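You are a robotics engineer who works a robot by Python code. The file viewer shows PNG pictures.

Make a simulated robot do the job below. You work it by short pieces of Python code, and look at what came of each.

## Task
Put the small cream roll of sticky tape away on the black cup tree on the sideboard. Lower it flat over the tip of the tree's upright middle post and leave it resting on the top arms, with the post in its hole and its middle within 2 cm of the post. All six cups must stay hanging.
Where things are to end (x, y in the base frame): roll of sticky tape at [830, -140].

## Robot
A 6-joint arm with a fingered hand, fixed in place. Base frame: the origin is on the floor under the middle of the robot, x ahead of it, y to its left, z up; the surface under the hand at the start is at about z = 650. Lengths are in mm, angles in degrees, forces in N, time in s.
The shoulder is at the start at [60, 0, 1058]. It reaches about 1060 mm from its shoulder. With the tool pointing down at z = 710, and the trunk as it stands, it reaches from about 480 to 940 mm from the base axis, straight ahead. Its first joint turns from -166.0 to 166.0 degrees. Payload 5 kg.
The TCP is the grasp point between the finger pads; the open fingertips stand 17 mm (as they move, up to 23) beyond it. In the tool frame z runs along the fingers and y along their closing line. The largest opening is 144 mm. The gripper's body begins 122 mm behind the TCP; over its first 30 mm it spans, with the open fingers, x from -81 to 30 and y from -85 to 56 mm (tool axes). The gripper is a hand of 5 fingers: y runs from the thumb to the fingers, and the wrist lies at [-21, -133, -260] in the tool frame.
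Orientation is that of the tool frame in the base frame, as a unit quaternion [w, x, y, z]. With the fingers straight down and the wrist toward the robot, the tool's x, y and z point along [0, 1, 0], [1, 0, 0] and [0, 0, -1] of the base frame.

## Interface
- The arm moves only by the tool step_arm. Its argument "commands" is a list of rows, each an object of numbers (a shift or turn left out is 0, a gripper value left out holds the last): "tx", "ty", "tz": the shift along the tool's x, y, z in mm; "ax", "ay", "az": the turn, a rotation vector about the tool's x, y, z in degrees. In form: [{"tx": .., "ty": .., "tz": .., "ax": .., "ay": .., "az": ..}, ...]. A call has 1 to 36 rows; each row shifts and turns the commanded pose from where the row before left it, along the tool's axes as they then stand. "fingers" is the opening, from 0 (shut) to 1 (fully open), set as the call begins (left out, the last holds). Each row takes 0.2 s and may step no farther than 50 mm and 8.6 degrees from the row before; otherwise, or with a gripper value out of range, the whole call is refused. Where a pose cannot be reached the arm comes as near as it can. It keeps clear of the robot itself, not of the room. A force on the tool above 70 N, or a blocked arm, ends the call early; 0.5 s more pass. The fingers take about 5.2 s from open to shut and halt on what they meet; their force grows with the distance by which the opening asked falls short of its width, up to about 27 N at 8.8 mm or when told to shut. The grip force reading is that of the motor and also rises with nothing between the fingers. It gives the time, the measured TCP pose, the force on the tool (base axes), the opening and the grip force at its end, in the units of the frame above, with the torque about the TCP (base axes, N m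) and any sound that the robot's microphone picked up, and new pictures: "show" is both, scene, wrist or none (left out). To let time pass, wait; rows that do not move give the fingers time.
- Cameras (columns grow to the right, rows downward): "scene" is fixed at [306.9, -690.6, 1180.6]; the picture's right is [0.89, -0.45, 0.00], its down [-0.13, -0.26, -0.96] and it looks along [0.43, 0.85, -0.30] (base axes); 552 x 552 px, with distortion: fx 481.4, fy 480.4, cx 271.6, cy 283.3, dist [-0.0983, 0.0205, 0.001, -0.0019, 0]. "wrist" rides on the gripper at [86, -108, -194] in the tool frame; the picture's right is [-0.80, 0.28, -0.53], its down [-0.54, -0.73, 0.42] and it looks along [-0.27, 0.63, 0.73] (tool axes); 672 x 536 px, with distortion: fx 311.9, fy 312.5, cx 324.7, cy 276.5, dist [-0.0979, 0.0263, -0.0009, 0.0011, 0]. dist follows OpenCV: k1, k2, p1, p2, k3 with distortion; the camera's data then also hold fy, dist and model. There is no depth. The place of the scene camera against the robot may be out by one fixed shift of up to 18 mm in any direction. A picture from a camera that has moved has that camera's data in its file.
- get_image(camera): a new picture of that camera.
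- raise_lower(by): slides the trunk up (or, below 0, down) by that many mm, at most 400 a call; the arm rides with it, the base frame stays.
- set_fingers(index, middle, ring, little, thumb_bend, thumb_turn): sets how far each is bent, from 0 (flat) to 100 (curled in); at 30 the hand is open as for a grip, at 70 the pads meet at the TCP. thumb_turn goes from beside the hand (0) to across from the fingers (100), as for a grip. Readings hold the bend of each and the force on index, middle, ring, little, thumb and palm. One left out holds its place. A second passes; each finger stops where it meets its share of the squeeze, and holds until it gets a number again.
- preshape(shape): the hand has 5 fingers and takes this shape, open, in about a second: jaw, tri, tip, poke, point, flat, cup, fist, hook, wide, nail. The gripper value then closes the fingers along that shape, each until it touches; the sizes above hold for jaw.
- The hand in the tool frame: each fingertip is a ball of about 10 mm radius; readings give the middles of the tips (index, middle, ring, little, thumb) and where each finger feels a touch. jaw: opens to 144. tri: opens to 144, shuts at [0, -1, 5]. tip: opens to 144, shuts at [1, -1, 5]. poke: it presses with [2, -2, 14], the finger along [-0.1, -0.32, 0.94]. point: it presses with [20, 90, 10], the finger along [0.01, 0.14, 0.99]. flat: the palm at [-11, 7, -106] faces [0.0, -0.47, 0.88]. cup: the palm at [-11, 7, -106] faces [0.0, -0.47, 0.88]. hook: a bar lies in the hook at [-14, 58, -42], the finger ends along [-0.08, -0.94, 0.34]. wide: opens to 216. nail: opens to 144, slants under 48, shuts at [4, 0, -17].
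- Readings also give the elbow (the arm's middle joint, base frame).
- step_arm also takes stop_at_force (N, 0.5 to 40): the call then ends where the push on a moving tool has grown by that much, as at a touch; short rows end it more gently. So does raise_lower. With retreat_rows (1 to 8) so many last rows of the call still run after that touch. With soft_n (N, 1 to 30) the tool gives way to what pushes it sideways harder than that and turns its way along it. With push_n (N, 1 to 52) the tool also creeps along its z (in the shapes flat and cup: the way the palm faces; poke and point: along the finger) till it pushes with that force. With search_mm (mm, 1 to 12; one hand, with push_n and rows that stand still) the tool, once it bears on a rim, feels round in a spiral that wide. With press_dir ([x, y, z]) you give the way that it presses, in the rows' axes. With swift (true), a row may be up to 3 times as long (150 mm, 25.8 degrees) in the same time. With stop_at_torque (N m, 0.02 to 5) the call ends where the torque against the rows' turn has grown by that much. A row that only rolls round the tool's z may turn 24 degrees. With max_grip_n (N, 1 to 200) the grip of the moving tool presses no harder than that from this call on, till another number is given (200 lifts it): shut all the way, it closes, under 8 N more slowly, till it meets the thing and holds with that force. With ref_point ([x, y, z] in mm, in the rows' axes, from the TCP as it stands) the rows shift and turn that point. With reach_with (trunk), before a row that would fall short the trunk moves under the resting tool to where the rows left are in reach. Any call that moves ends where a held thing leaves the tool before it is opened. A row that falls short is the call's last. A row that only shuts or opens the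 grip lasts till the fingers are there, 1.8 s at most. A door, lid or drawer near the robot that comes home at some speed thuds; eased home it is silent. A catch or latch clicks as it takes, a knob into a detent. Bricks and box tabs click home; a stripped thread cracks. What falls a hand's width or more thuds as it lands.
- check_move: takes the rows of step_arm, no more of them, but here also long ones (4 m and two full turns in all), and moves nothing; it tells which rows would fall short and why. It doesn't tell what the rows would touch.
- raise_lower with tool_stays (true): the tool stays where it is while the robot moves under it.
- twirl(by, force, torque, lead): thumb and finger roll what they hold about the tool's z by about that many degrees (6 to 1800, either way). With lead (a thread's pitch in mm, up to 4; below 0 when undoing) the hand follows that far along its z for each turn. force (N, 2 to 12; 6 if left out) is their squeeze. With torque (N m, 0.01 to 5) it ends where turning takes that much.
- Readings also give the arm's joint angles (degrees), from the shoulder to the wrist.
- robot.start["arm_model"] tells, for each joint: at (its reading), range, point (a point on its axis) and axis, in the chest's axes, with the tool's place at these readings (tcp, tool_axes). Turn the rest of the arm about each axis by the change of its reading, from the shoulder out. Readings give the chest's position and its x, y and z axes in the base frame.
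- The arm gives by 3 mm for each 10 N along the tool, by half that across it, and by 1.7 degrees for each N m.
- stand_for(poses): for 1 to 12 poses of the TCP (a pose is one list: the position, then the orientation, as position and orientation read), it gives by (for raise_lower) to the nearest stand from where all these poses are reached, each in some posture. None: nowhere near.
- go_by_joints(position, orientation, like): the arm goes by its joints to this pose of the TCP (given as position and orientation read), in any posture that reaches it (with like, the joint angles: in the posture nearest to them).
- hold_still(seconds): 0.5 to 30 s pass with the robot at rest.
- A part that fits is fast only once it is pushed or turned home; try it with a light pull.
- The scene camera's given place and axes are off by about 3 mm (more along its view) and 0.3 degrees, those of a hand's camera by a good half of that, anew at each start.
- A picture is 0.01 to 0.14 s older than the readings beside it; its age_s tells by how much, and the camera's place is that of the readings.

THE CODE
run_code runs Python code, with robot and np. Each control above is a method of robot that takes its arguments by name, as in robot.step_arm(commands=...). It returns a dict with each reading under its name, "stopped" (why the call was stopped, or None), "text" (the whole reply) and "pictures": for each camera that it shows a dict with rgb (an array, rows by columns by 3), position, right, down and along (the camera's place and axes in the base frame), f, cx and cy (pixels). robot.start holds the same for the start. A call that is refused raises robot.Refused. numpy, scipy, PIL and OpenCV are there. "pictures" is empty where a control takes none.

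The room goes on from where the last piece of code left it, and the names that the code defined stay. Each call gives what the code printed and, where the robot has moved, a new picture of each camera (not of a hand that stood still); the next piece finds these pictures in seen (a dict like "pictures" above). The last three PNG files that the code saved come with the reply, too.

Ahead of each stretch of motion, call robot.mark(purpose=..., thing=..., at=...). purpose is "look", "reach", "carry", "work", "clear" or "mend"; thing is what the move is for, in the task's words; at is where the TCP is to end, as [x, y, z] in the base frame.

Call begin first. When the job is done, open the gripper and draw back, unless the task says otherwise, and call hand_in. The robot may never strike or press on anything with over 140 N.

Request:
begin()

```text
The code runs in /workdir/runs/start0.
time_s: 0.0
position: [471.9, 260.0, 1083.5]
orientation: [0.0, 0.707, 0.707, 0.0]
wrist_force: [0.3, 0.3, 0.2]
ft_torque: [0.04, 0.03, -0.02]
opening: 143.5
finger_force: 0.1
shape: jaw
bend: [30.0, 30.0, 30.0, 30.0, 30.0, 97.0]
finger forces: [0.0, 0.0, 0.0, 0.0, 0.0, 0.1]
fingertips: [[9.5, 80.7, 5.7], [-14.9, 81.2, 5.9], [-38.8, 82.7, -0.2], [-61.3, 80.2, -26.2], [-0.2, -84.0, 3.5]]
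joint angles: [-40.5, -12.8, 0.0, 117.7, -46.4, 58.1, 39.9]
elbow: [30.3, -25.1, 1415.9]
trunk travel left (down, up): [-467.0, 123.0]
chest position: [-1.0, 1.1, 1058.0]
chest axes: [[1.0, -0.0002, -0.0003], [0.0002, 1.0, -0.0009], [0.0003, 0.0009, 1.0]]
at 0 s; pictures: scene, wrist
```

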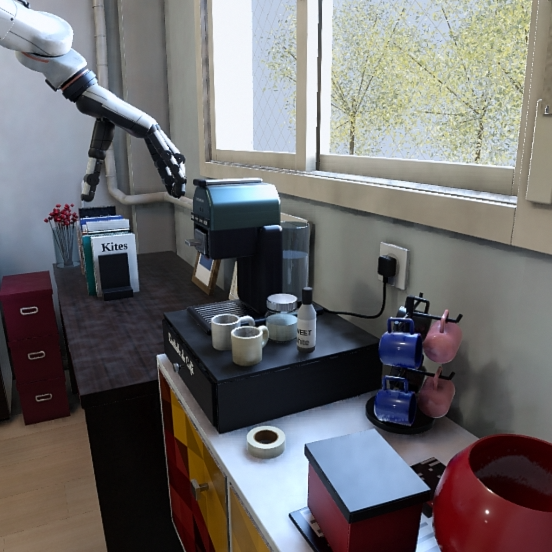

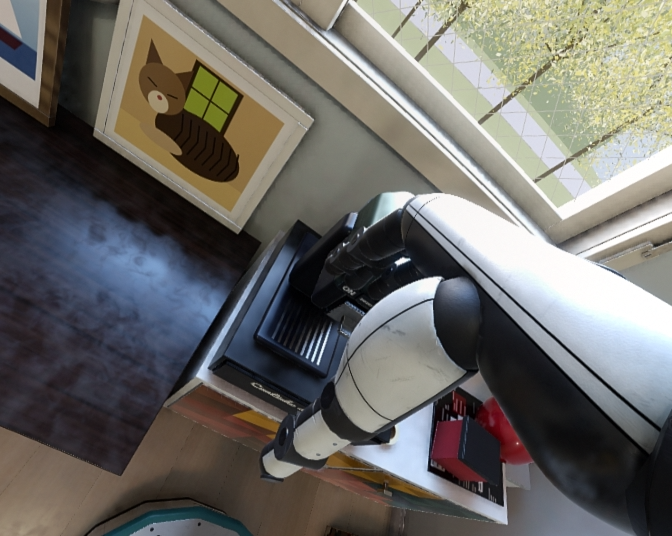

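```python
import numpy as np, cv2
from PIL import Image
s=robot.start
for k,v in s.items():
    if k not in('pictures',): print(k, v)
for c,p in s['pictures'].items():
    print(c,{k:(v if k!='rgb' else v.shape) for k,v in p.items()})
im=s['pictures']['scene']['rgb']
def crop(im,x0,y0,x1,y1,k,name):
    Image.fromarray(im[y0:y1,x0:x1]).resize(((x1-x0)*k,(y1-y0)*k),Image.BICUBIC).save(name)
crop(im,350,270,490,450,6,'a.png')
crop(im,230,410,310,475,12,'b.png')
crop(im,0,0,552,552,2,'c.png')
```

```text
stopped None
text time_s: 0.0
position: [471.9, 260.0, 1083.5]
orientation: [0.0, 0.707, 0.707, 0.0]
wrist_force: [0.3, 0.3, 0.2]
ft_torque: [0.04, 0.03, -0.02]
opening: 143.5
finger_force: 0.1
shape: jaw
bend: [30.0, 30.0, 30.0, 30.0, 30.0, 97.0]
finger forces: [0.0, 0.0, 0.0, 0.0, 0.0, 0.1]
fingertips: [[9.5, 80.7, 5.7], [-14.9, 81.2, 5.9], [-38.8, 82.7, -0.2], [-61.3, 80.2, -26.2], [-0.2, -84.0, 3.5]]
joint angles: [-40.5, -12.8, 0.0, 117.7, -46.4, 58.1, 39.9]
elbow: [30.3, -25.1, 1415.9]
trunk travel left (down, up): [-467.0, 123.0]
chest position: [-1.0, 1.1, 1058.0]
chest axes: [[1.0, -0.0002, -0.0003], [0.0002, 1.0, -0.0009], [0.0003, 0.0009, 1.0]]
time_s 0.0
position [471.9, 260.0, 1083.5]
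orientation [0.0, 0.707, 0.707, 0.0]
wrist_force [0.3, 0.3, 0.2]
ft_torque [0.04, 0.03, -0.02]
opening 143.5
finger_force 0.1
shape jaw
bend [30.0, 30.0, 30.0, 30.0, 30.0, 97.0]
finger forces [0.0, 0.0, 0.0, 0.0, 0.0, 0.1]
fingertips [[9.5, 80.7, 5.7], [-14.9, 81.2, 5.9], [-38.8, 82.7, -0.2], [-61.3, 80.2, -26.2], [-0.2, -84.0, 3.5]]
joint angles [-40.5, -12.8, 0.0, 117.7, -46.4, 58.1, 39.9]
elbow [30.3, -25.1, 1415.9]
trunk travel left (down, up) [-467.0, 123.0]
chest position [-1.0, 1.1, 1058.0]
chest axes [[1.0, -0.0002, -0.0003], [0.0002, 1.0, -0.0009], [0.0003, 0.0009, 1.0]]
arm_model {'at': [-40.53, -12.85, 0.0, 117.66, -46.36, 58.1, 39.91], 'range': [[-164.0, 164.0], [-84.0, 118.0], [0.0, 0.0], [2.0, 147.0], [-164.0, 164.0], [-164.0, 164.0], [-172.0, 172.0]], 'point': [[59.7, -0.8, -171.4], [59.7, -1.0, 0.3], [41.7, -16.4, 103.7], [28.8, -27.6, 353.8], [132.9, 61.4, 358.2], [337.9, 236.7, 287.1], [380.0, 236.8, 231.2]], 'axis': [[0.0003, 0.0009, -1.0], [-0.6499, 0.7601, 0.0005], [0.0, 0.0, 0.0], [-0.6499, 0.7601, 0.0005], [0.7349, 0.6285, -0.2549], [-0.1424, 0.665, -0.7332], [0.602, 0.0007, -0.7985]], 'slides': [False, False, False, False, False, False, False], 'tcp': [471.3, 258.3, 26.9], 'tool_axes': [[0.0002, 1.0, 0.001], [1.0, -0.0002, 0.0003], [0.0003, 0.001, -1.0]]}
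scene {'position': array([ 306.9, -690.6, 1180.6]), 'right': array([ 0.8933, -0.4494,  0.    ]), 'down': array([-0.1331, -0.2647, -0.9551]), 'along': array([ 0.4292,  0.8532, -0.2963]), 'f': 481.4, 'cx': 271.6, 'cy': 283.3, 'fy': 480.4, 'dist': array([-0.0983,  0.0205,  0.001 , -0.0019,  0.    ]), 'model': 'radial', 'age_s': 0.094, 'rgb': (552, 552, 3)}
wrist {'position': array([ 364.6,  346. , 1277.4]), 'right': array([ 0.2841, -0.7957,  0.5349]), 'down': array([-0.7257, -0.5431, -0.4225]), 'along': array([ 0.6267, -0.2682, -0.7317]), 'f': 311.9, 'cx': 324.7, 'cy': 276.5, 'fy': 312.5, 'dist': array([-0.0979,  0.0263, -0.0009,  0.0011,  0.    ]), 'model': 'radial', 'age_s': 0.017, 'rgb': (536, 672, 3)}
at 0 s; pictures: a.png, b.png, c.png
```

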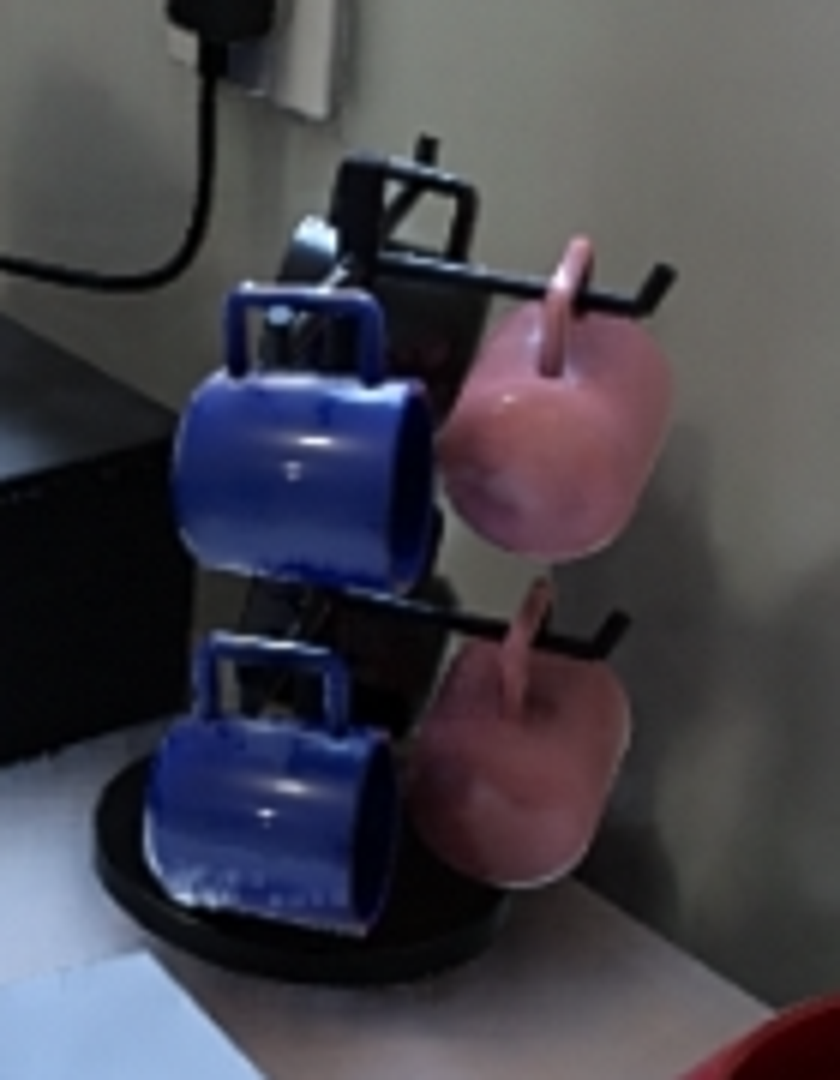

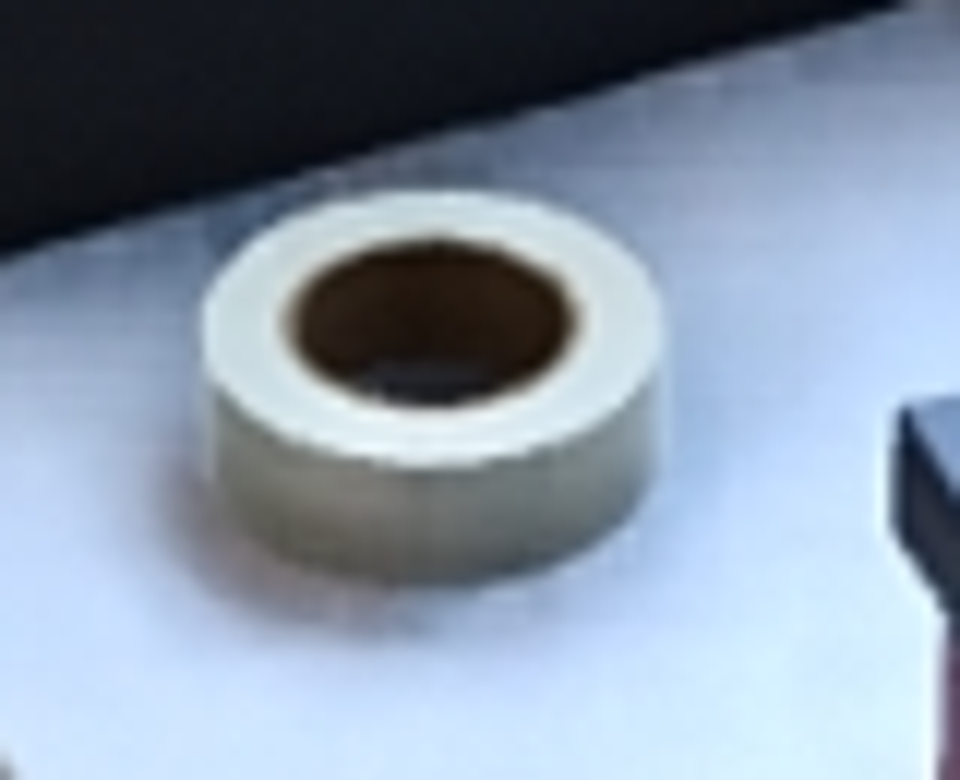

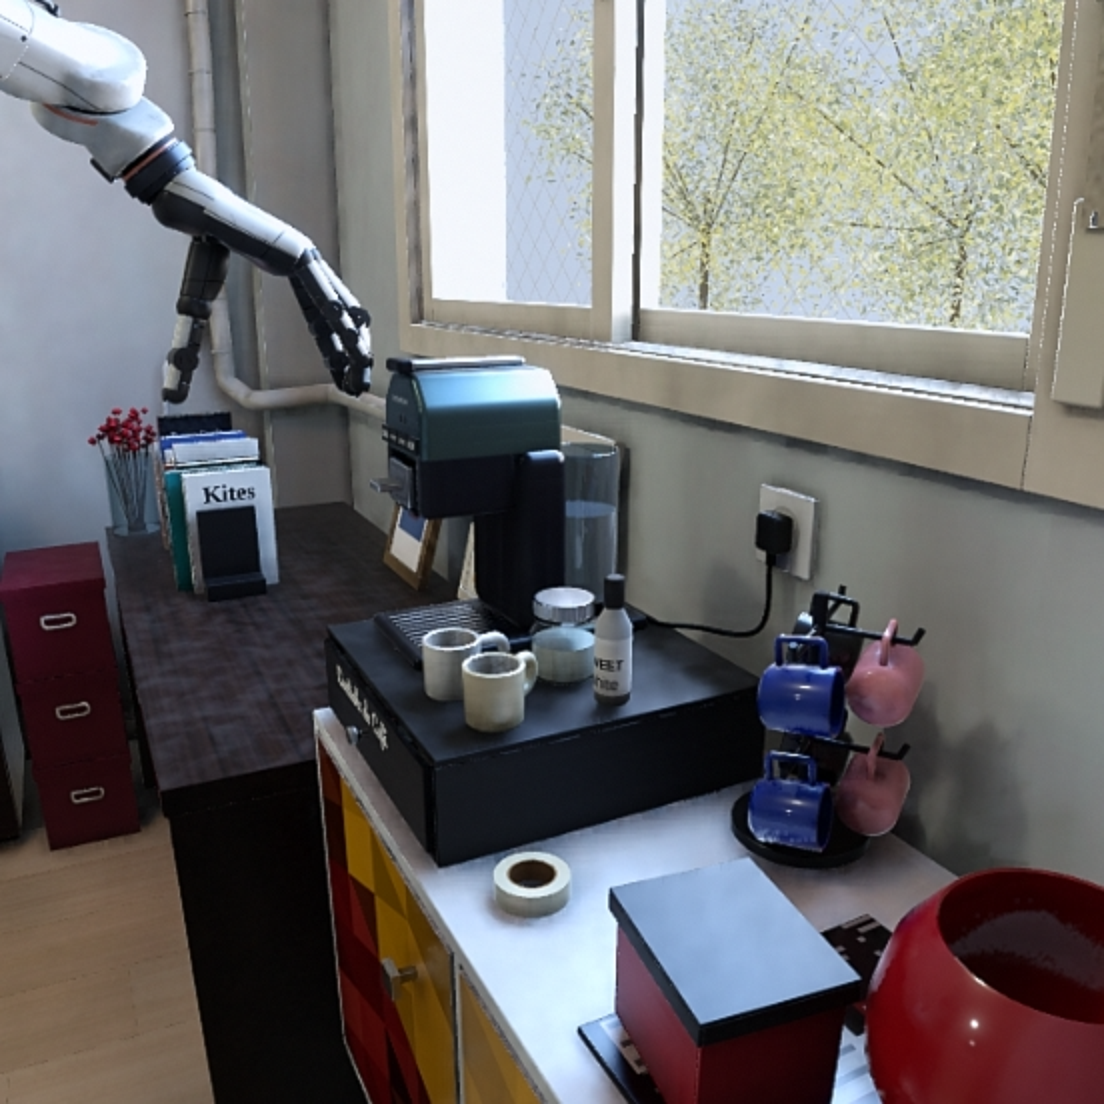

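```python
from scipy.spatial.transform import Rotation as Rot
def K(c): return np.array([[c['f'],0,c['cx']],[0,c['fy'],c['cy']],[0,0,1.]])
def Rc(c): return np.array([c['right'],c['down'],c['along']])
def ray(c,u,v):
    p=cv2.undistortPointsIter(np.array([[[u,v]]],float),K(c),np.array(c['dist']),None,None,(3,100,1e-9))[0,0]
    d=Rc(c).T@np.array([p[0],p[1],1]); return np.array(c['position'],float),d/np.linalg.norm(d)
def onz(c,u,v,z):
    o,d=ray(c,u,v); return o+d*(z-o[2])/d[2]
def proj(c,P):
    P=np.atleast_2d(np.array(P,float)); q=(P-c['position'])@Rc(c).T
    return cv2.projectPoints(q,np.zeros(3),np.zeros(3),K(c),np.array(c['dist']))[0][:,0]
def tri(obs):
    A=np.zeros((3,3));b=np.zeros(3);rs=[ray(*o) for o in obs]
    for o,d in rs:
        M=np.eye(3)-np.outer(d,d);A+=M;b+=M@o
    P=np.linalg.solve(A,b)
    return P,[np.linalg.norm(np.cross(P-o,d)) for o,d in rs]
np.set_printoptions(precision=1,suppress=True)
S0=s['pictures']['scene'];W0=s['pictures']['wrist']
crop(W0['rgb'],340,370,540,536,5,'a.png')
crop(W0['rgb'],150,190,420,450,4,'b.png')
crop(S0['rgb'],140,280,400,480,4,'c.png')
```

```text
at 0 s; pictures: a.png, b.png, c.png
```

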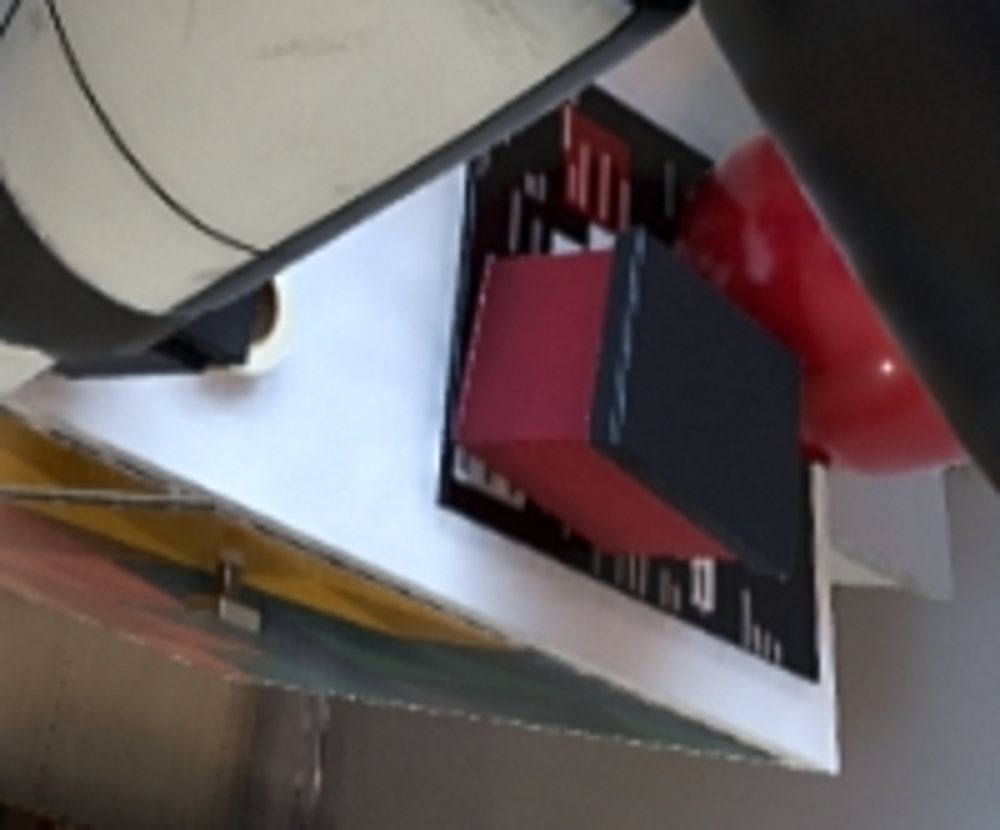

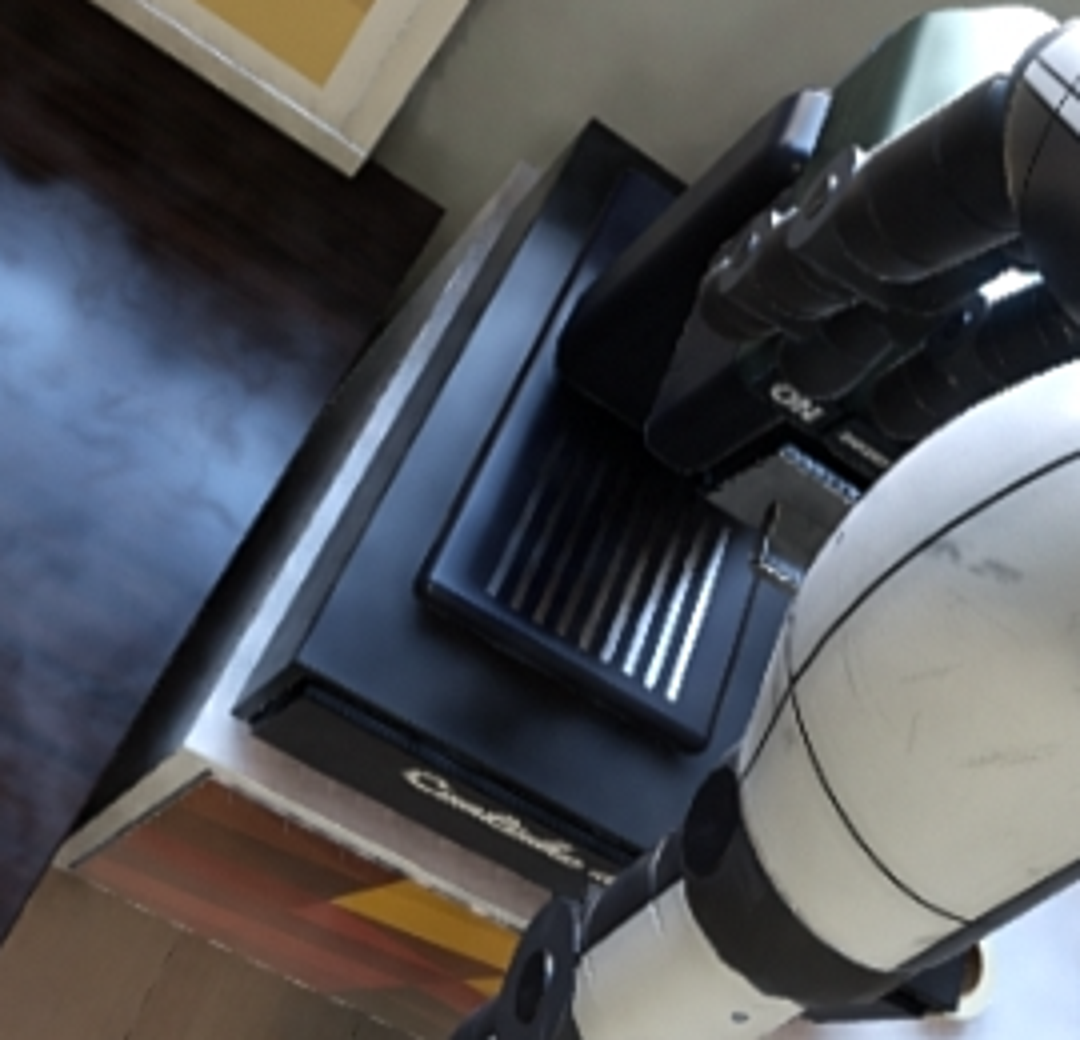

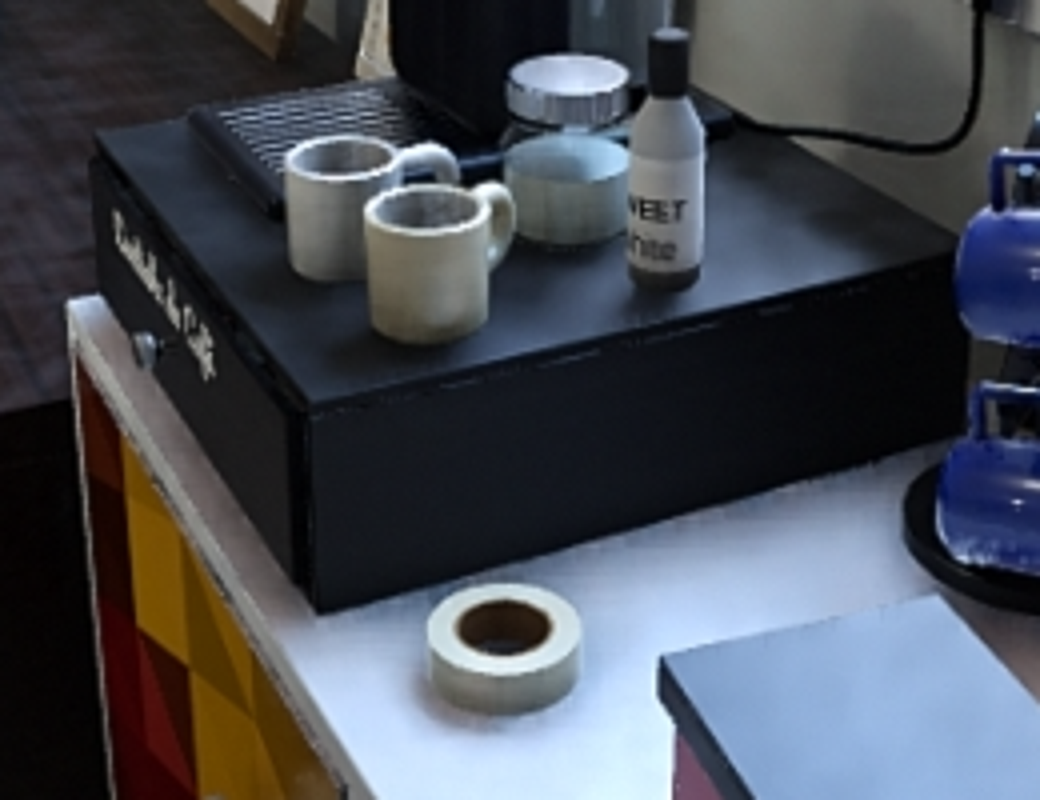

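```python
def cp(x0,y0,k,u,v): return (x0+u/k-0.5,y0+v/k-0.5)
pairs={'sb corner':(cp(140,280,4,68,300),cp(150,190,4,186,748)),
'drawer TL':(cp(140,280,4,95,133),cp(150,190,4,298,660)),
'drawer TR':(cp(140,280,4,310,408),cp(340,370,5,245,363)),
'drawer BR':(cp(140,280,4,318,615),cp(340,370,5,60,375)),
'lid FL':(cp(140,280,4,662,657),cp(340,370,5,612,447)),
'lid BL':(cp(140,280,4,938,594),cp(340,370,5,643,226)),
'lid FR':(cp(0,0,2,699,1025),cp(340,370,5,788,577)),
'lid BR':(cp(0,0,2,860,978),cp(340,370,5,803,362)),
'mag FL':(cp(0,0,2,578,1027),cp(340,370,5,441,503)),
}
for k,(a,b) in pairs.items():
    P,e=tri([(S0,*a),(W0,*b)]);print(k,P,np.array(e))
for z in (730,740,750,760,770,780):
    print(z,onz(S0,*cp(230,410,12,433,325),z),onz(S0,*cp(230,410,12,203,325),z),onz(S0,*cp(230,410,12,665,325),z))
for z in (730,750,850,900,950):print(z,proj(S0,[830,-140,z]))
```

```text
sb corner [507.9 289.2 713.1] [5.9 5.9]
drawer TL [529.1 279.1 812.4] [4.4 4.4]
drawer TR [527.  -56.8 812.2] [3.9 3.9]
drawer BR [525.8 -49.9 711.7] [7.2 7.2]
lid FL [ 564.5 -260.5  814.9] [5.5 5.5]
lid BL [ 662.8 -274.1  816.4] [3.1 3.1]
lid FR [ 546.7 -381.1  816. ] [4.3 4.3]
lid BR [ 643.4 -395.5  817.6] [3.4 3.4]
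mag FL [ 541.3 -264.5  719.9] [4.6 4.6]
730 [ 586.9 -113.3  730. ] [560.1 -99.9 730. ] [ 613.9 -127.   730. ]
740 [ 580.7 -126.1  740. ] [ 554.5 -113.   740. ] [ 607.1 -139.5  740. ]
750 [ 574.5 -138.9  750. ] [ 548.9 -126.1  750. ] [ 600.3 -152.   750. ]
760 [ 568.3 -151.8  760. ] [ 543.3 -139.2  760. ] [ 593.5 -164.5  760. ]
770 [ 562.1 -164.6  770. ] [ 537.7 -152.3  770. ] [ 586.7 -177.   770. ]
780 [ 555.9 -177.4  780. ] [ 532.  -165.4  780. ] [ 579.9 -189.5  780. ]
730 [[397.6 406.4]]
750 [[398.6 396.4]]
850 [[403.8 343.6]]
900 [[406.4 315.6]]
950 [[409.  286.4]]
at 0 s; pictures: none, as the robot has not moved
```

```python
def Rq(q): return Rot.from_quat([q[1],q[2],q[3],q[0]]).as_matrix()
def tips(r): return np.array(r['position'])+np.array(r['fingertips'])@Rq(r['orientation']).T
def overlay(c,box,k,name,pts=None,circ=None,lines=None,gamma=1.0):
    x0,y0,x1,y1=box
    im=c['rgb'][y0:y1,x0:x1]
    im=(255*(im/255.)**gamma).astype(np.uint8)
    im=np.array(Image.fromarray(im).resize(((x1-x0)*k,(y1-y0)*k),Image.BICUBIC))
    f=lambda P:(proj(c,P)+0.5-[x0,y0])*k
    if pts is not None:
        for p in f(pts): cv2.drawMarker(im,tuple(int(round(a)) for a in p),(255,0,0),cv2.MARKER_CROSS,10,1)
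    if circ is not None:
        for P,r in circ:
            p=f(P)[0];d=(np.array(P)-c['position'])@c['along']
            cv2.circle(im,tuple(int(round(a)) for a in p),int(r*c['f']/d*k),(0,255,0),1)
    if lines is not None:
        for L in lines: cv2.polylines(im,[np.round(f(L)).astype(np.int32)],False,(255,0,255),1)
    Image.fromarray(im).save(name)
T=tips(s);print(T)
overlay(S0,(60,120,210,220),7,'a.png',pts=T,circ=[(t,10) for t in T],gamma=.7)
overlay(W0,(230,180,450,510),3,'b.png',pts=T,circ=[(t,10) for t in T],gamma=.7)
overlay(S0,(375,280,475,360),11,'c.png',gamma=.5)
```

```text
[[ 552.6  269.5 1077.8]
 [ 553.1  245.1 1077.6]
 [ 554.6  221.2 1083.7]
 [ 552.1  198.7 1109.7]
 [ 387.9  259.8 1080. ]]
at 0 s; pictures: a.png, b.png, c.png
```

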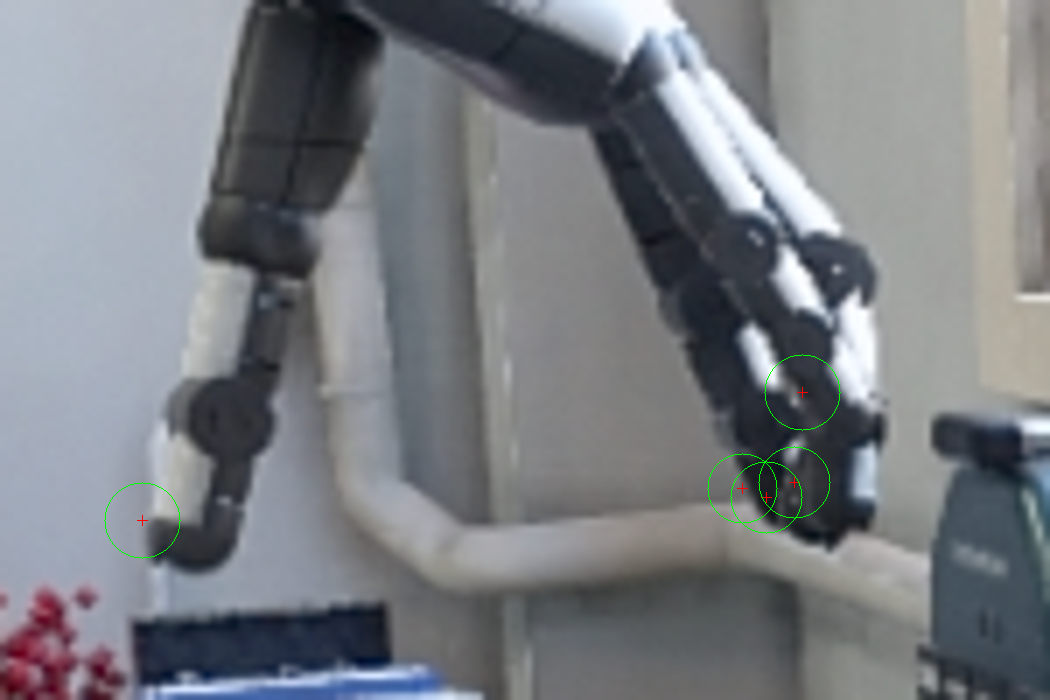

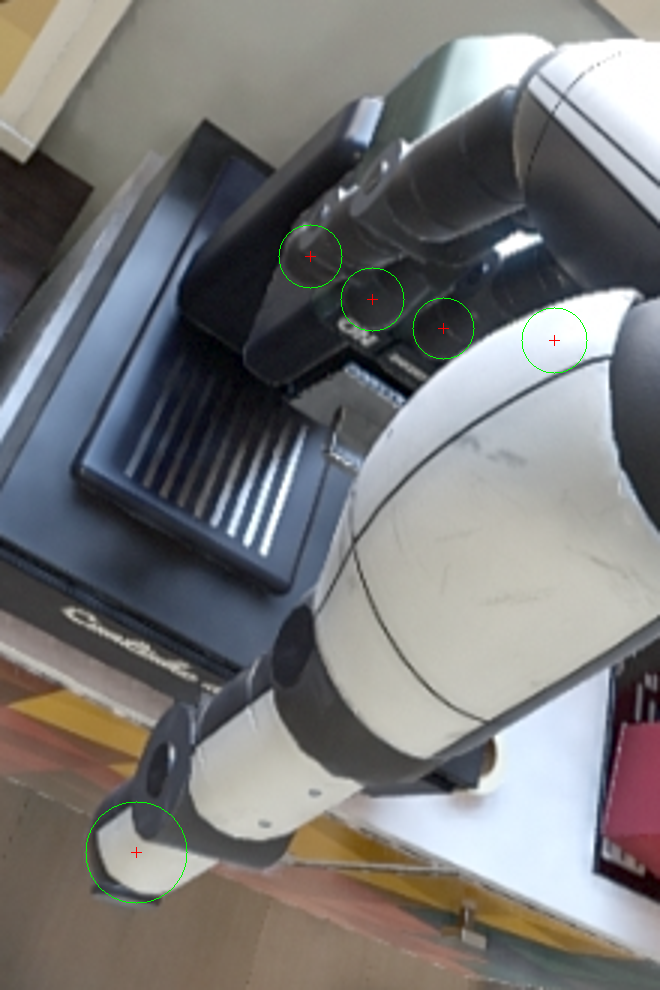

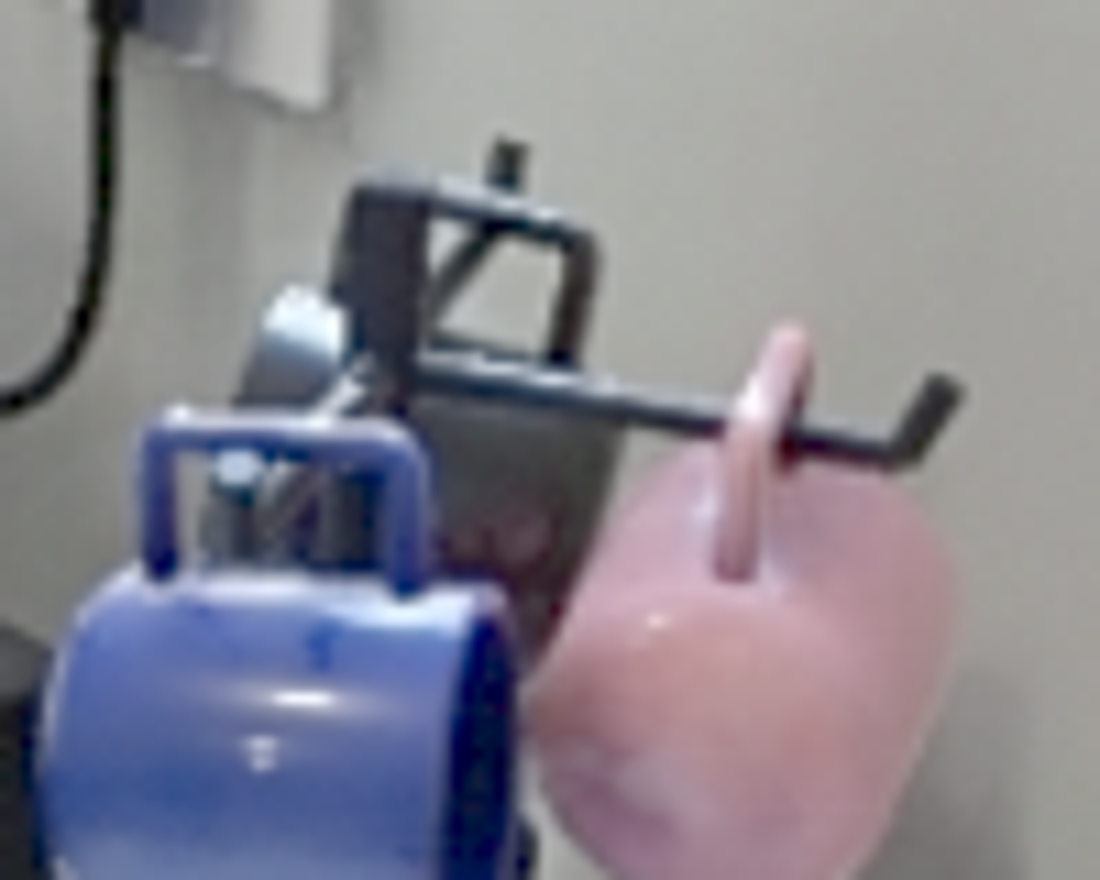

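```python
from scipy.optimize import least_squares
def shifted(c,d,rv=(0,0,0)):
    c=dict(c);c['position']=np.array(c['position'])+d
    R=Rot.from_rotvec(np.radians(rv)).as_matrix()
    for k in('right','down','along'):c[k]=R@np.array(c[k])
    return c
def res(x):
    S=shifted(S0,x[:3],x[3:6]);W=shifted(W0,x[6:9],x[9:12]);r=[]
    for k,(a,b) in pairs.items():
        (o1,d1),(o2,d2)=ray(S,*a),ray(W,*b);n=np.cross(d1,d2);r.append((o2-o1)@n/np.linalg.norm(n)/2.)
    r+=list((proj(S,T[4])[0]-cp(60,120,7,196,528))/1.)
    r+=list(x[:3]/10)+list(x[3:6]/.2)+list(x[6:9]/1.5)+list(x[9:12]/.15)
    return r
f=least_squares(res,np.zeros(12));print(np.round(f.x,2).tolist(),f.fun)
SC=f.x[:6].copy()
S=shifted(S0,SC[:3],SC[3:])
for k,(a,b) in pairs.items():
    P,e=tri([(S,*a),(W0,*b)]);print(k,P,np.array(e))
for z in (728,732,736,740):
    print(z,onz(S,*cp(230,410,12,433,325),z))
# tree base
for z in (715,):
    print('base front bottom',onz(S,*cp(350,270,6,315,985),z))
for z in (725,):
    print('base top L/R',onz(S,*cp(350,270,6,95,815),z),onz(S,*cp(350,270,6,510,890),z))
for z in (920,930,940): print('post top',onz(S,*cp(375,280,11,395,187),z))
# coffee machine
print('handle',tri([(S,*cp(0,0,2,372,484)),(W0,*cp(150,190,4,757,567))]))
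print('drawer back L',onz(W0,*cp(150,190,4,593,118),812),'sb back',onz(W0,*cp(150,190,4,523,160),713))
print('cups',onz(S,*cp(140,280,4,428,315),812),onz(S,*cp(140,280,4,665,275),812))
```

```text
[-12.11, -0.18, 3.36, 0.01, 0.02, 0.04, -0.19, 0.02, -0.3, 0.01, 0.0, 0.02] [ 0.2 -0.9 -1.1  1.9  1.  -0.5 -0.2 -0.2 -0.4 -0.4  0.2 -1.2 -0.   0.3
  0.   0.1  0.2 -0.1  0.  -0.2  0.1  0.   0.1]
sb corner [500.9 290.3 717.2] [0. 0.]
drawer TL [521.8 280.5 816.9] [1.1 1.1]
drawer TR [520.8 -52.4 814.7] [1.3 1.3]
drawer BR [519.6 -46.5 714.1] [1.7 1.7]
lid FL [ 559.1 -255.6  816. ] [0.9 0.9]
lid BL [ 657.7 -269.1  817.4] [0.6 0.6]
lid FR [ 541.9 -376.9  816.2] [0.3 0.3]
lid BR [ 639.1 -391.2  817.6] [0.3 0.3]
mag FL [ 535.7 -260.8  720.8] [0.5 0.5]
728 [ 577.6 -106.4  728. ]
732 [ 575.1 -111.6  732. ]
736 [ 572.6 -116.7  736. ]
740 [ 570.1 -121.8  740. ]
base front bottom [ 788.9 -186.7  715. ]
base top L/R [778.2 -99.8 725. ] [ 858.7 -188.4  725. ]
post top [ 854.8 -105.8  920. ]
post top [ 833.6 -127.9  930. ]
post top [ 812.4 -150.1  940. ]
handle (array([554.7, 197.5, 986.6]), [np.float64(0.28340340830756133), np.float64(0.28340340830735616)])
drawer back L [853.9 280.3 812. ] sb back [891.9 291.2 713. ]
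cups [596.1   6.7 812. ] [708.9  -4.3 812. ]
at 0 s; pictures: none, as the robot has not moved
```

```python
from scipy.spatial.transform import Slerp
R0=np.array([[0,1,0],[1,0,0],[0,0,-1.]])
def Ryaw(a): return Rot.from_euler('z',a,degrees=True).as_matrix()@R0
def qof(R):
    q=Rot.from_matrix(R).as_quat();return [float(q[3]),float(q[0]),float(q[1]),float(q[2])]
def rows_from(p,R,poses):
    out=[];p=np.array(p,float)
    for P,Q in poses:
        t=R.T@(P-p);a=np.degrees(Rot.from_matrix(R.T@Q).as_rotvec())
        out.append(dict(tx=float(t[0]),ty=float(t[1]),tz=float(t[2]),ax=float(a[0]),ay=float(a[1]),az=float(a[2])))
        p,R=np.array(P,float),Q
    return out
def bez(ctrl,Ra,Rb,n,ease=True):
    from math import comb
    ctrl=np.array(ctrl,float);m=len(ctrl)-1
    u=np.linspace(0,1,400);C=sum(comb(m,i)*(u**i*(1-u)**(m-i))[:,None]*ctrl[i] for i in range(m+1))
    L=np.r_[0,np.cumsum(np.linalg.norm(np.diff(C,axis=0),axis=1))];L/=L[-1]
    t=np.arange(1,n+1)/n
    if ease: t=0.3*t+0.7*(1-np.cos(np.pi*t))/2
    t=np.clip(t,0,1)
    sl=Slerp([0,1],Rot.from_matrix([Ra,Rb]))
    return [(np.array([np.interp(a,L,C[:,j]) for j in range(3)]),sl(a).as_matrix()) for a in t]
def show(r):
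    print(r['text'])
path=bez([s['position'],(470,40,1083),(572,-115,1060),(572,-115,840)],R0,R0,18)
for P,Q in path:print(P)
print(robot.check_move(commands=rows_from(s['position'],R0,path+[(np.array([572,-115,733.]),R0),(np.array([580,-115,950.]),R0),(np.array([822,-142,990.]),R0),(np.array([822,-142,915.]),R0)]))['text'])
print(robot.stand_for(poses=[[572,-115,733]+qof(R0),[822,-142,990]+qof(R0),[822,-142,915]+qof(R0)])['text'])
def ony(c,u,v,y):
    o,d=ray(c,u,v); return o+d*(y-o[1])/d[1]
def onx(c,u,v,x):
    o,d=ray(c,u,v); return o+d*(x-o[0])/d[0]
print('machine',ony(S,*cp(0,0,2,388,362),215),ony(S,*cp(0,0,2,422,460),140),ony(S,*cp(0,0,2,420,375),145))
print('desk back',onz(W0,*cp(150,190,4,443,210),650))
```

```text
[ 471.9  248.3 1083.5]
[ 472.2  231.1 1083.3]
[ 473.3  208.6 1082.9]
[ 475.6  181.3 1081.9]
[ 479.5  149.8 1080.2]
[ 485.4  115.  1077. ]
[ 493.6   78.1 1071.6]
[ 504.    40.3 1063.1]
[ 516.3    3.2 1050.2]
[ 529.6  -31.  1031.9]
[ 542.6  -60.3 1007.8]
[553.6 -82.7 978.9]
[561.8 -97.8 948. ]
[ 567.  -106.9  918.1]
[ 570.  -111.8  891.3]
[ 571.4 -114.   868.9]
[ 571.9 -114.8  851.7]
[ 572. -115.  840.]
every row is in reach
fingertips at the last pose, as now bent (base frame): [[902.0, -134.0, 911.0], [903.0, -159.0, 910.0], [904.0, -182.0, 916.0], [901.0, -204.0, 942.0], [738.0, -143.0, 913.0]]
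by: 100.0
machine [ 581.4  215.  1100.7] [ 586.1  140.  1016.9] [ 588.8  145.  1094.1]
desk back [875.5 312.5 650. ]
at 0 s; pictures: scene, wrist
```

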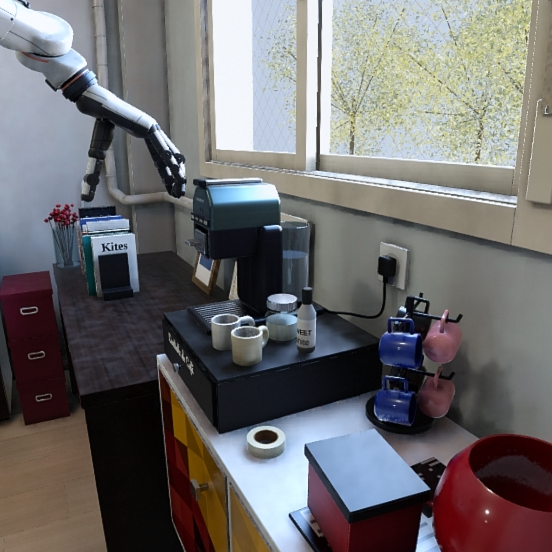

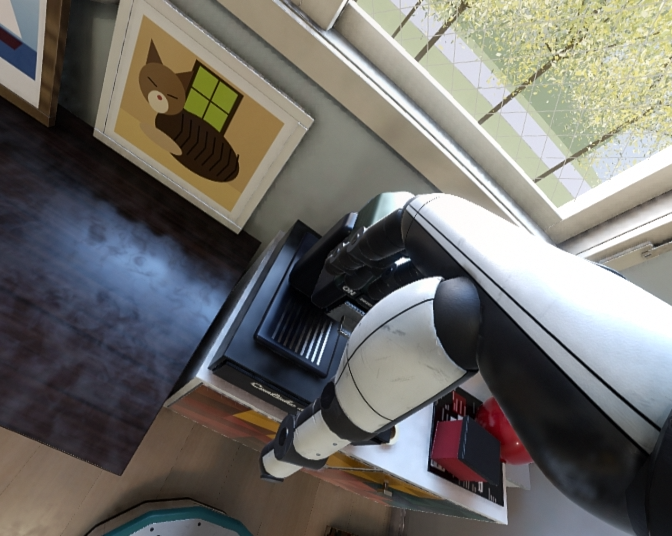

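```python
for P in ([572,-115,840],[572,-115,733],[822,-142,990],[822,-142,915]):
    for yaw in (-30,-10,0,15):
        print(P,yaw,robot.stand_for(poses=[P+qof(Ryaw(yaw))])['text'])
am=s['arm_model']
def fk(q,chest=np.array(s['chest position'])):
    R=np.eye(3);t=np.zeros(3);pts=[]
    for i in range(7):
        a=np.array(am['axis'][i]);p=np.array(am['point'][i])
        pts.append(R@p+t+chest)
        if np.linalg.norm(a)<.5: continue
        Ri=Rot.from_rotvec(a/np.linalg.norm(a)*np.radians(q[i]-am['at'][i])).as_matrix()
        t=R@(p-Ri@p)+t;R=R@Ri
    return R@np.array(am['tcp'])+t+chest,R@np.array(am['tool_axes']).T,np.array(pts)
def ik(P,Q,q0):
    def r(x):
        q=np.insert(x,2,0);p,R,_=fk(q)
        return np.r_[p-P,300*Rot.from_matrix(R.T@Q).as_rotvec()]
    f=least_squares(r,np.delete(q0,2));return np.insert(f.x,2,0),f.cost
q=np.array(am['at'])
path=bez([s['position'],(440,20,1083),(572,-115,1060),(572,-115,840)],R0,R0,18)
for P,Q in path+[(np.array([572,-115,733.]),R0),(np.array([580,-115,950.]),R0),(np.array([822,-142,990.]),R0),(np.array([822,-142,915.]),R0)]:
    q,c=ik(P,Q,q);print(P,q,round(c,2))
```

```text
[572, -115, 840] -30 by: 0.0
[572, -115, 840] -10 by: 0.0
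[572, -115, 840] 0 by: 0.0
[572, -115, 840] 15 by: 0.0
[572, -115, 733] -30 by: 0.0
[572, -115, 733] -10 by: 0.0
[572, -115, 733] 0 by: 0.0
[572, -115, 733] 15 by: 0.0
[822, -142, 990] -30 by: 100.0
[822, -142, 990] -10 by: 100.0
[822, -142, 990] 0 by: 100.0
[822, -142, 990] 15 by: 100.0
[822, -142, 915] -30 by: 100.0
[822, -142, 915] -10 by: 100.0
[822, -142, 915] 0 by: 100.0
[822, -142, 915] 15 by: 100.0
[ 470.5  248.3 1083.5] [-39.2 -13.9   0.  118.8 -45.5  57.3  38.7] 0.0
[ 468.8  230.9 1083.3] [-37.1 -16.    0.  120.6 -44.2  56.4  36.5] 0.0
[ 467.4  208.1 1082.9] [-34.1 -18.4   0.  122.7 -42.1  55.1  33.2] 0.0
[ 467.   180.3 1082.1] [-30.  -21.    0.  124.8 -39.   53.4  28.6] 0.0
[ 468.3  148.2 1080.5] [-24.7 -23.3   0.  126.8 -34.7  51.4  22.2] 0.0
[ 472.1  112.6 1077.6] [-18.1 -24.9   0.  128.4 -29.1  48.9  14. ] 0.0
[ 479.1   74.9 1072.6] [-10.6 -25.2   0.  129.4 -22.1  46.3   4.1] 0.0
[ 489.4   36.4 1064.4] [ -2.9 -23.9   0.  129.6 -14.2  43.5  -6.6] 0.0
[ 502.8   -0.9 1051.8] [  4.1 -21.    0.  129.2  -6.3  40.7 -17.2] 0.0
[ 518.4  -35.  1033.7] [  9.8 -16.8   0.  128.3   1.3  37.5 -26.8] 0.0
[ 534.3  -63.5 1009.5] [ 13.9 -11.8   0.  127.5   8.5  33.8 -35. ] 0.0
[548.2 -84.9 980.5] [ 16.6  -6.7   0.  127.   15.7  29.7 -42.2] 0.0
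[558.6 -99.2 949.4] [ 18.2  -1.9   0.  126.9  23.4  25.5 -49.2] 0.0
[ 565.5 -107.6  919.1] [ 19.1   2.4   0.  127.1  32.1  21.7 -57. ] 0.0
[ 569.3 -112.1  891.9] [ 19.5   5.9   0.  127.5  41.9  18.5 -65.9] 0.0
[ 571.2 -114.1  869.3] [ 19.7   8.9   0.  127.9  52.4  16.2 -75.7] 0.0
[ 571.9 -114.9  851.8] [ 19.7  11.1   0.  128.2  62.2  14.8 -85.1] 0.0
[ 572. -115.  840.] [ 19.7  12.6   0.  128.5  69.7  14.1 -92.4] 0.0
[ 572. -115.  733.] [  19.8   28.1    0.   127.9  128.7   18.7 -155.4] 0.0
[ 580. -115.  950.] [ 19.4   1.9   0.  122.6  23.8  26.6 -51. ] 0.0
[ 822. -142.  990.] [ 14.5  37.    0.   67.8   1.4  46.4 -34.3] 0.0
[ 822. -142.  915.] [ 14.5  40.4   0.   73.1   7.3  36.6 -35.5] 0.0
at 0 s; pictures: scene, wrist
```

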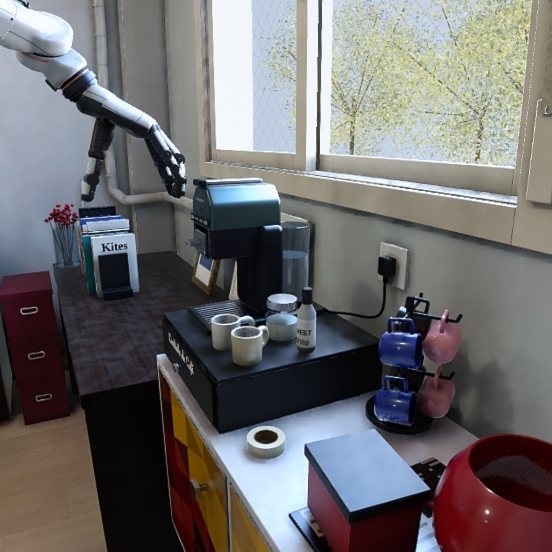

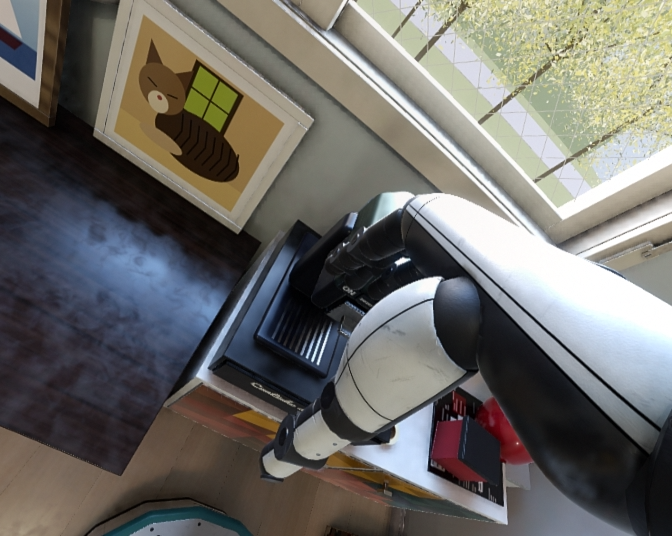

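```python
for yaw in (10,20,30):
    q=np.array(am['at'])
    path=bez([s['position'],(440,20,1083),(572,-115,1060),(572,-115,840)],R0,Ryaw(yaw),18)
    ex=[(np.array([572,-115,z]),Ryaw(yaw)) for z in (800,765,733.)]
    for i,(P,Q) in enumerate(path+ex):
        q,c=ik(P,Q,q)
        if i in(9,13,17,20):print(yaw,P,q,round(c,2))
    print(fk(q)[2])
```

```text
10 [ 518.4  -35.  1033.7] [ 11.9 -15.9   0.  127.6   8.8  39.6 -40.4] 0.0
10 [ 565.5 -107.6  919.1] [ 21.4   4.    0.  125.2  38.8  28.5 -75.3] 0.0
10 [ 572. -115.  840.] [  22.4   14.3    0.   126.    64.    23.2 -101.4] 0.0
10 [ 572. -115.  733.] [  22.4   29.3    0.   125.5  104.4   23.2 -144.3] 0.0
[[  58.7    0.3  886.6]
 [  58.6    0.1 1058.3]
 [ 106.5  -19.8 1150.8]
 [ 249.9  -79.2 1347.7]
 [ 334.4 -114.  1245.6]
 [ 444.3 -159.1  993.2]
 [ 485.9 -151.8  937.3]]
20 [ 518.4  -35.  1033.7] [ 13.9 -14.7   0.  126.6  14.5  42.6 -52.9] 0.0
20 [ 565.5 -107.6  919.1] [ 23.4   6.    0.  122.8  40.1  35.9 -88.4] 0.0
20 [ 572. -115.  840.] [  24.6   16.5    0.   122.9   57.1   32.  -108.9] 0.0
20 [ 572. -115.  733.] [  24.6   30.8    0.   122.4   85.8   28.9 -139. ] 0.0
[[  58.7    0.3  886.6]
 [  58.6    0.1 1058.3]
 [ 108.1  -22.6 1149.4]
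 [ 254.   -89.5 1341.9]
 [ 339.6 -128.6 1242.3]
 [ 453.9 -180.6  993.2]
 [ 493.6 -166.2  937.3]]
30 [ 518.4  -35.  1033.7] [ 15.7 -13.3   0.  125.3  18.6  46.4 -64. ] 0.0
30 [ 565.5 -107.6  919.1] [ 25.    8.3   0.  119.9  38.6  43.4 -98.7] 0.0
30 [ 572. -115.  840.] [  26.1   19.     0.   119.2   50.    40.6 -115.8] 0.0
30 [ 572. -115.  733.] [  26.1   32.7    0.   118.7   70.9   35.3 -137.4] 0.0
[[  58.7    0.3  886.6]
 [  58.6    0.1 1058.3]
 [ 110.1  -25.2 1147.5]
 [ 259.8  -98.8 1334.7]
 [ 347.1 -141.5 1238.1]
 [ 467.1 -200.1  993.2]
 [ 503.6 -179.1  937.3]]
at 0 s; pictures: none, as the robot has not moved
```

```python
RG=Ryaw(15)
robot.mark(purpose="reach",thing="roll of sticky tape",at=[572,-116,734])
r=robot.preshape(shape='tri');show(r)
path=bez([r['position'],(440,20,1083),(572,-115,1060),(572,-115,825)],Rq(r['orientation']),RG,19)
r=robot.step_arm(commands=rows_from(r['position'],Rq(r['orientation']),path),fingers=0.62);show(r)
```

```text
time_s: 0.9
position: [471.7, 260.2, 1084.0]
orientation: [0.0, 0.708, 0.706, -0.001]
wrist_force: [0.0, -0.6, -0.5]
ft_torque: [0.03, -0.01, 0.05]
opening: 143.1
finger_force: 0.0
shape: tri
bend: [30.0, 30.0, 94.0, 93.0, 31.0, 97.0]
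finger forces: [0.0, 0.1, 0.0, 0.0, 0.0, 0.1]
fingertips: [[12.1, 81.8, 4.8], [-13.5, 82.0, 6.1], [-36.4, -9.8, -76.5], [-52.2, -13.8, -80.0], [-0.2, -84.0, 3.5]]
joint angles: [-40.6, -12.8, 0.0, 117.6, -46.5, 58.3, 39.9]
elbow: [30.3, -25.1, 1415.9]
trunk travel left (down, up): [-467.0, 123.0]
chest position: [-1.0, 1.1, 1058.0]
chest axes: [[1.0, 0.0, -0.0003], [0.0, 1.0, -0.0009], [0.0003, 0.0009, 1.0]]
time_s: 5.8
position: [573.4, -115.5, 824.2]
orientation: [-0.001, 0.606, 0.795, -0.001]
wrist_force: [0.1, -0.6, 0.1]
ft_torque: [-0.01, -0.01, 0.02]
opening: 89.6
finger_force: 0.1
shape: tri
bend: [45.0, 45.0, 95.0, 96.0, 45.0, 99.0]
finger forces: [0.1, 0.1, 0.0, 0.0, 0.1, 0.0]
fingertips: [[11.5, 54.3, 6.1], [-12.9, 54.3, 6.2], [-34.9, -10.3, -79.1], [-51.5, -11.5, -88.0], [0.3, -55.4, 5.0]]
joint angles: [23.8, 17.2, 0.0, 124.8, 65.0, 27.3, -110.2]
elbow: [191.0, -56.0, 1383.8]
joints allow a turn about the tool's z of: [20.0, -90.0]
trunk travel left (down, up): [-467.0, 123.0]
chest position: [0.9, -0.1, 1059.0]
chest axes: [[1.0, 0.0, -0.0009], [0.0, 1.0, 0.0001], [0.0009, -0.0001, 1.0]]
at 6 s; pictures: scene, wrist
```

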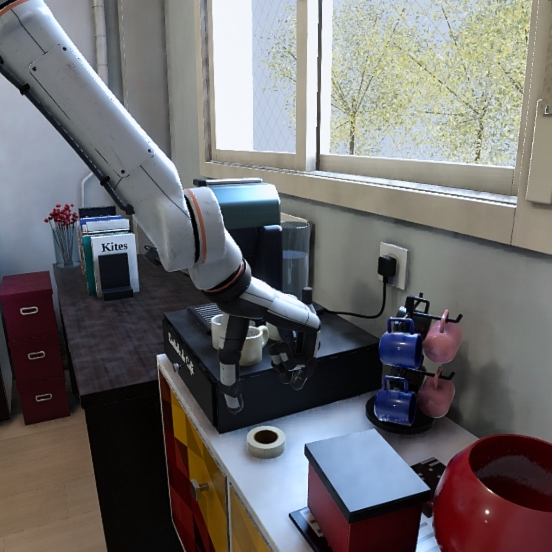

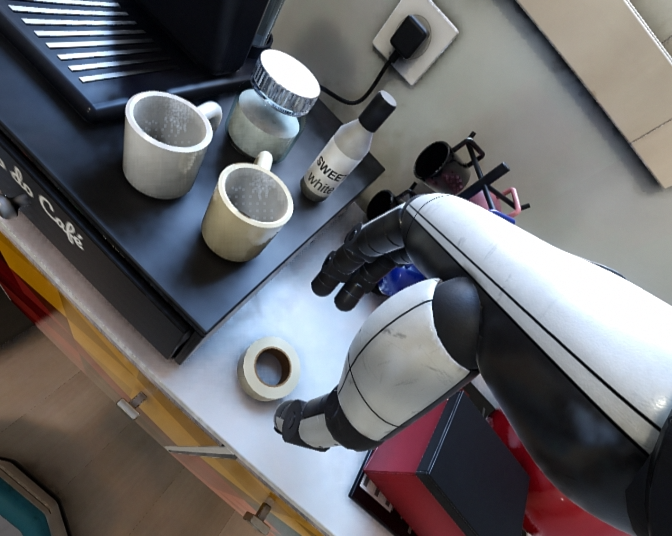

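```python
r1=r;W1=seen['wrist'];S1=seen['scene']
print({k:v for k,v in W1.items() if k!='rgb'})
overlay(W1,(225,325,315,415),11,'a.png')
overlay(W1,(405,115,545,235),8,'b.png',gamma=.6)
T=tips(r1)
overlay(shifted(S1,SC[:3],SC[3:]),(200,290,340,470),6,'c.png',pts=T,circ=[(t,10) for t in T],gamma=.5)
```

```text
{'position': array([ 446.5,  -62.3, 1018.6]), 'right': array([ 0.5, -0.7,  0.5]), 'down': array([-0.6, -0.7, -0.4]), 'along': array([ 0.7, -0.1, -0.7]), 'f': 311.9, 'cx': 324.7, 'cy': 276.5, 'fy': 312.5, 'dist': array([-0.1,  0. , -0. ,  0. ,  0. ]), 'model': 'radial', 'age_s': 0.028}
at 6 s; pictures: a.png, b.png, c.png
```

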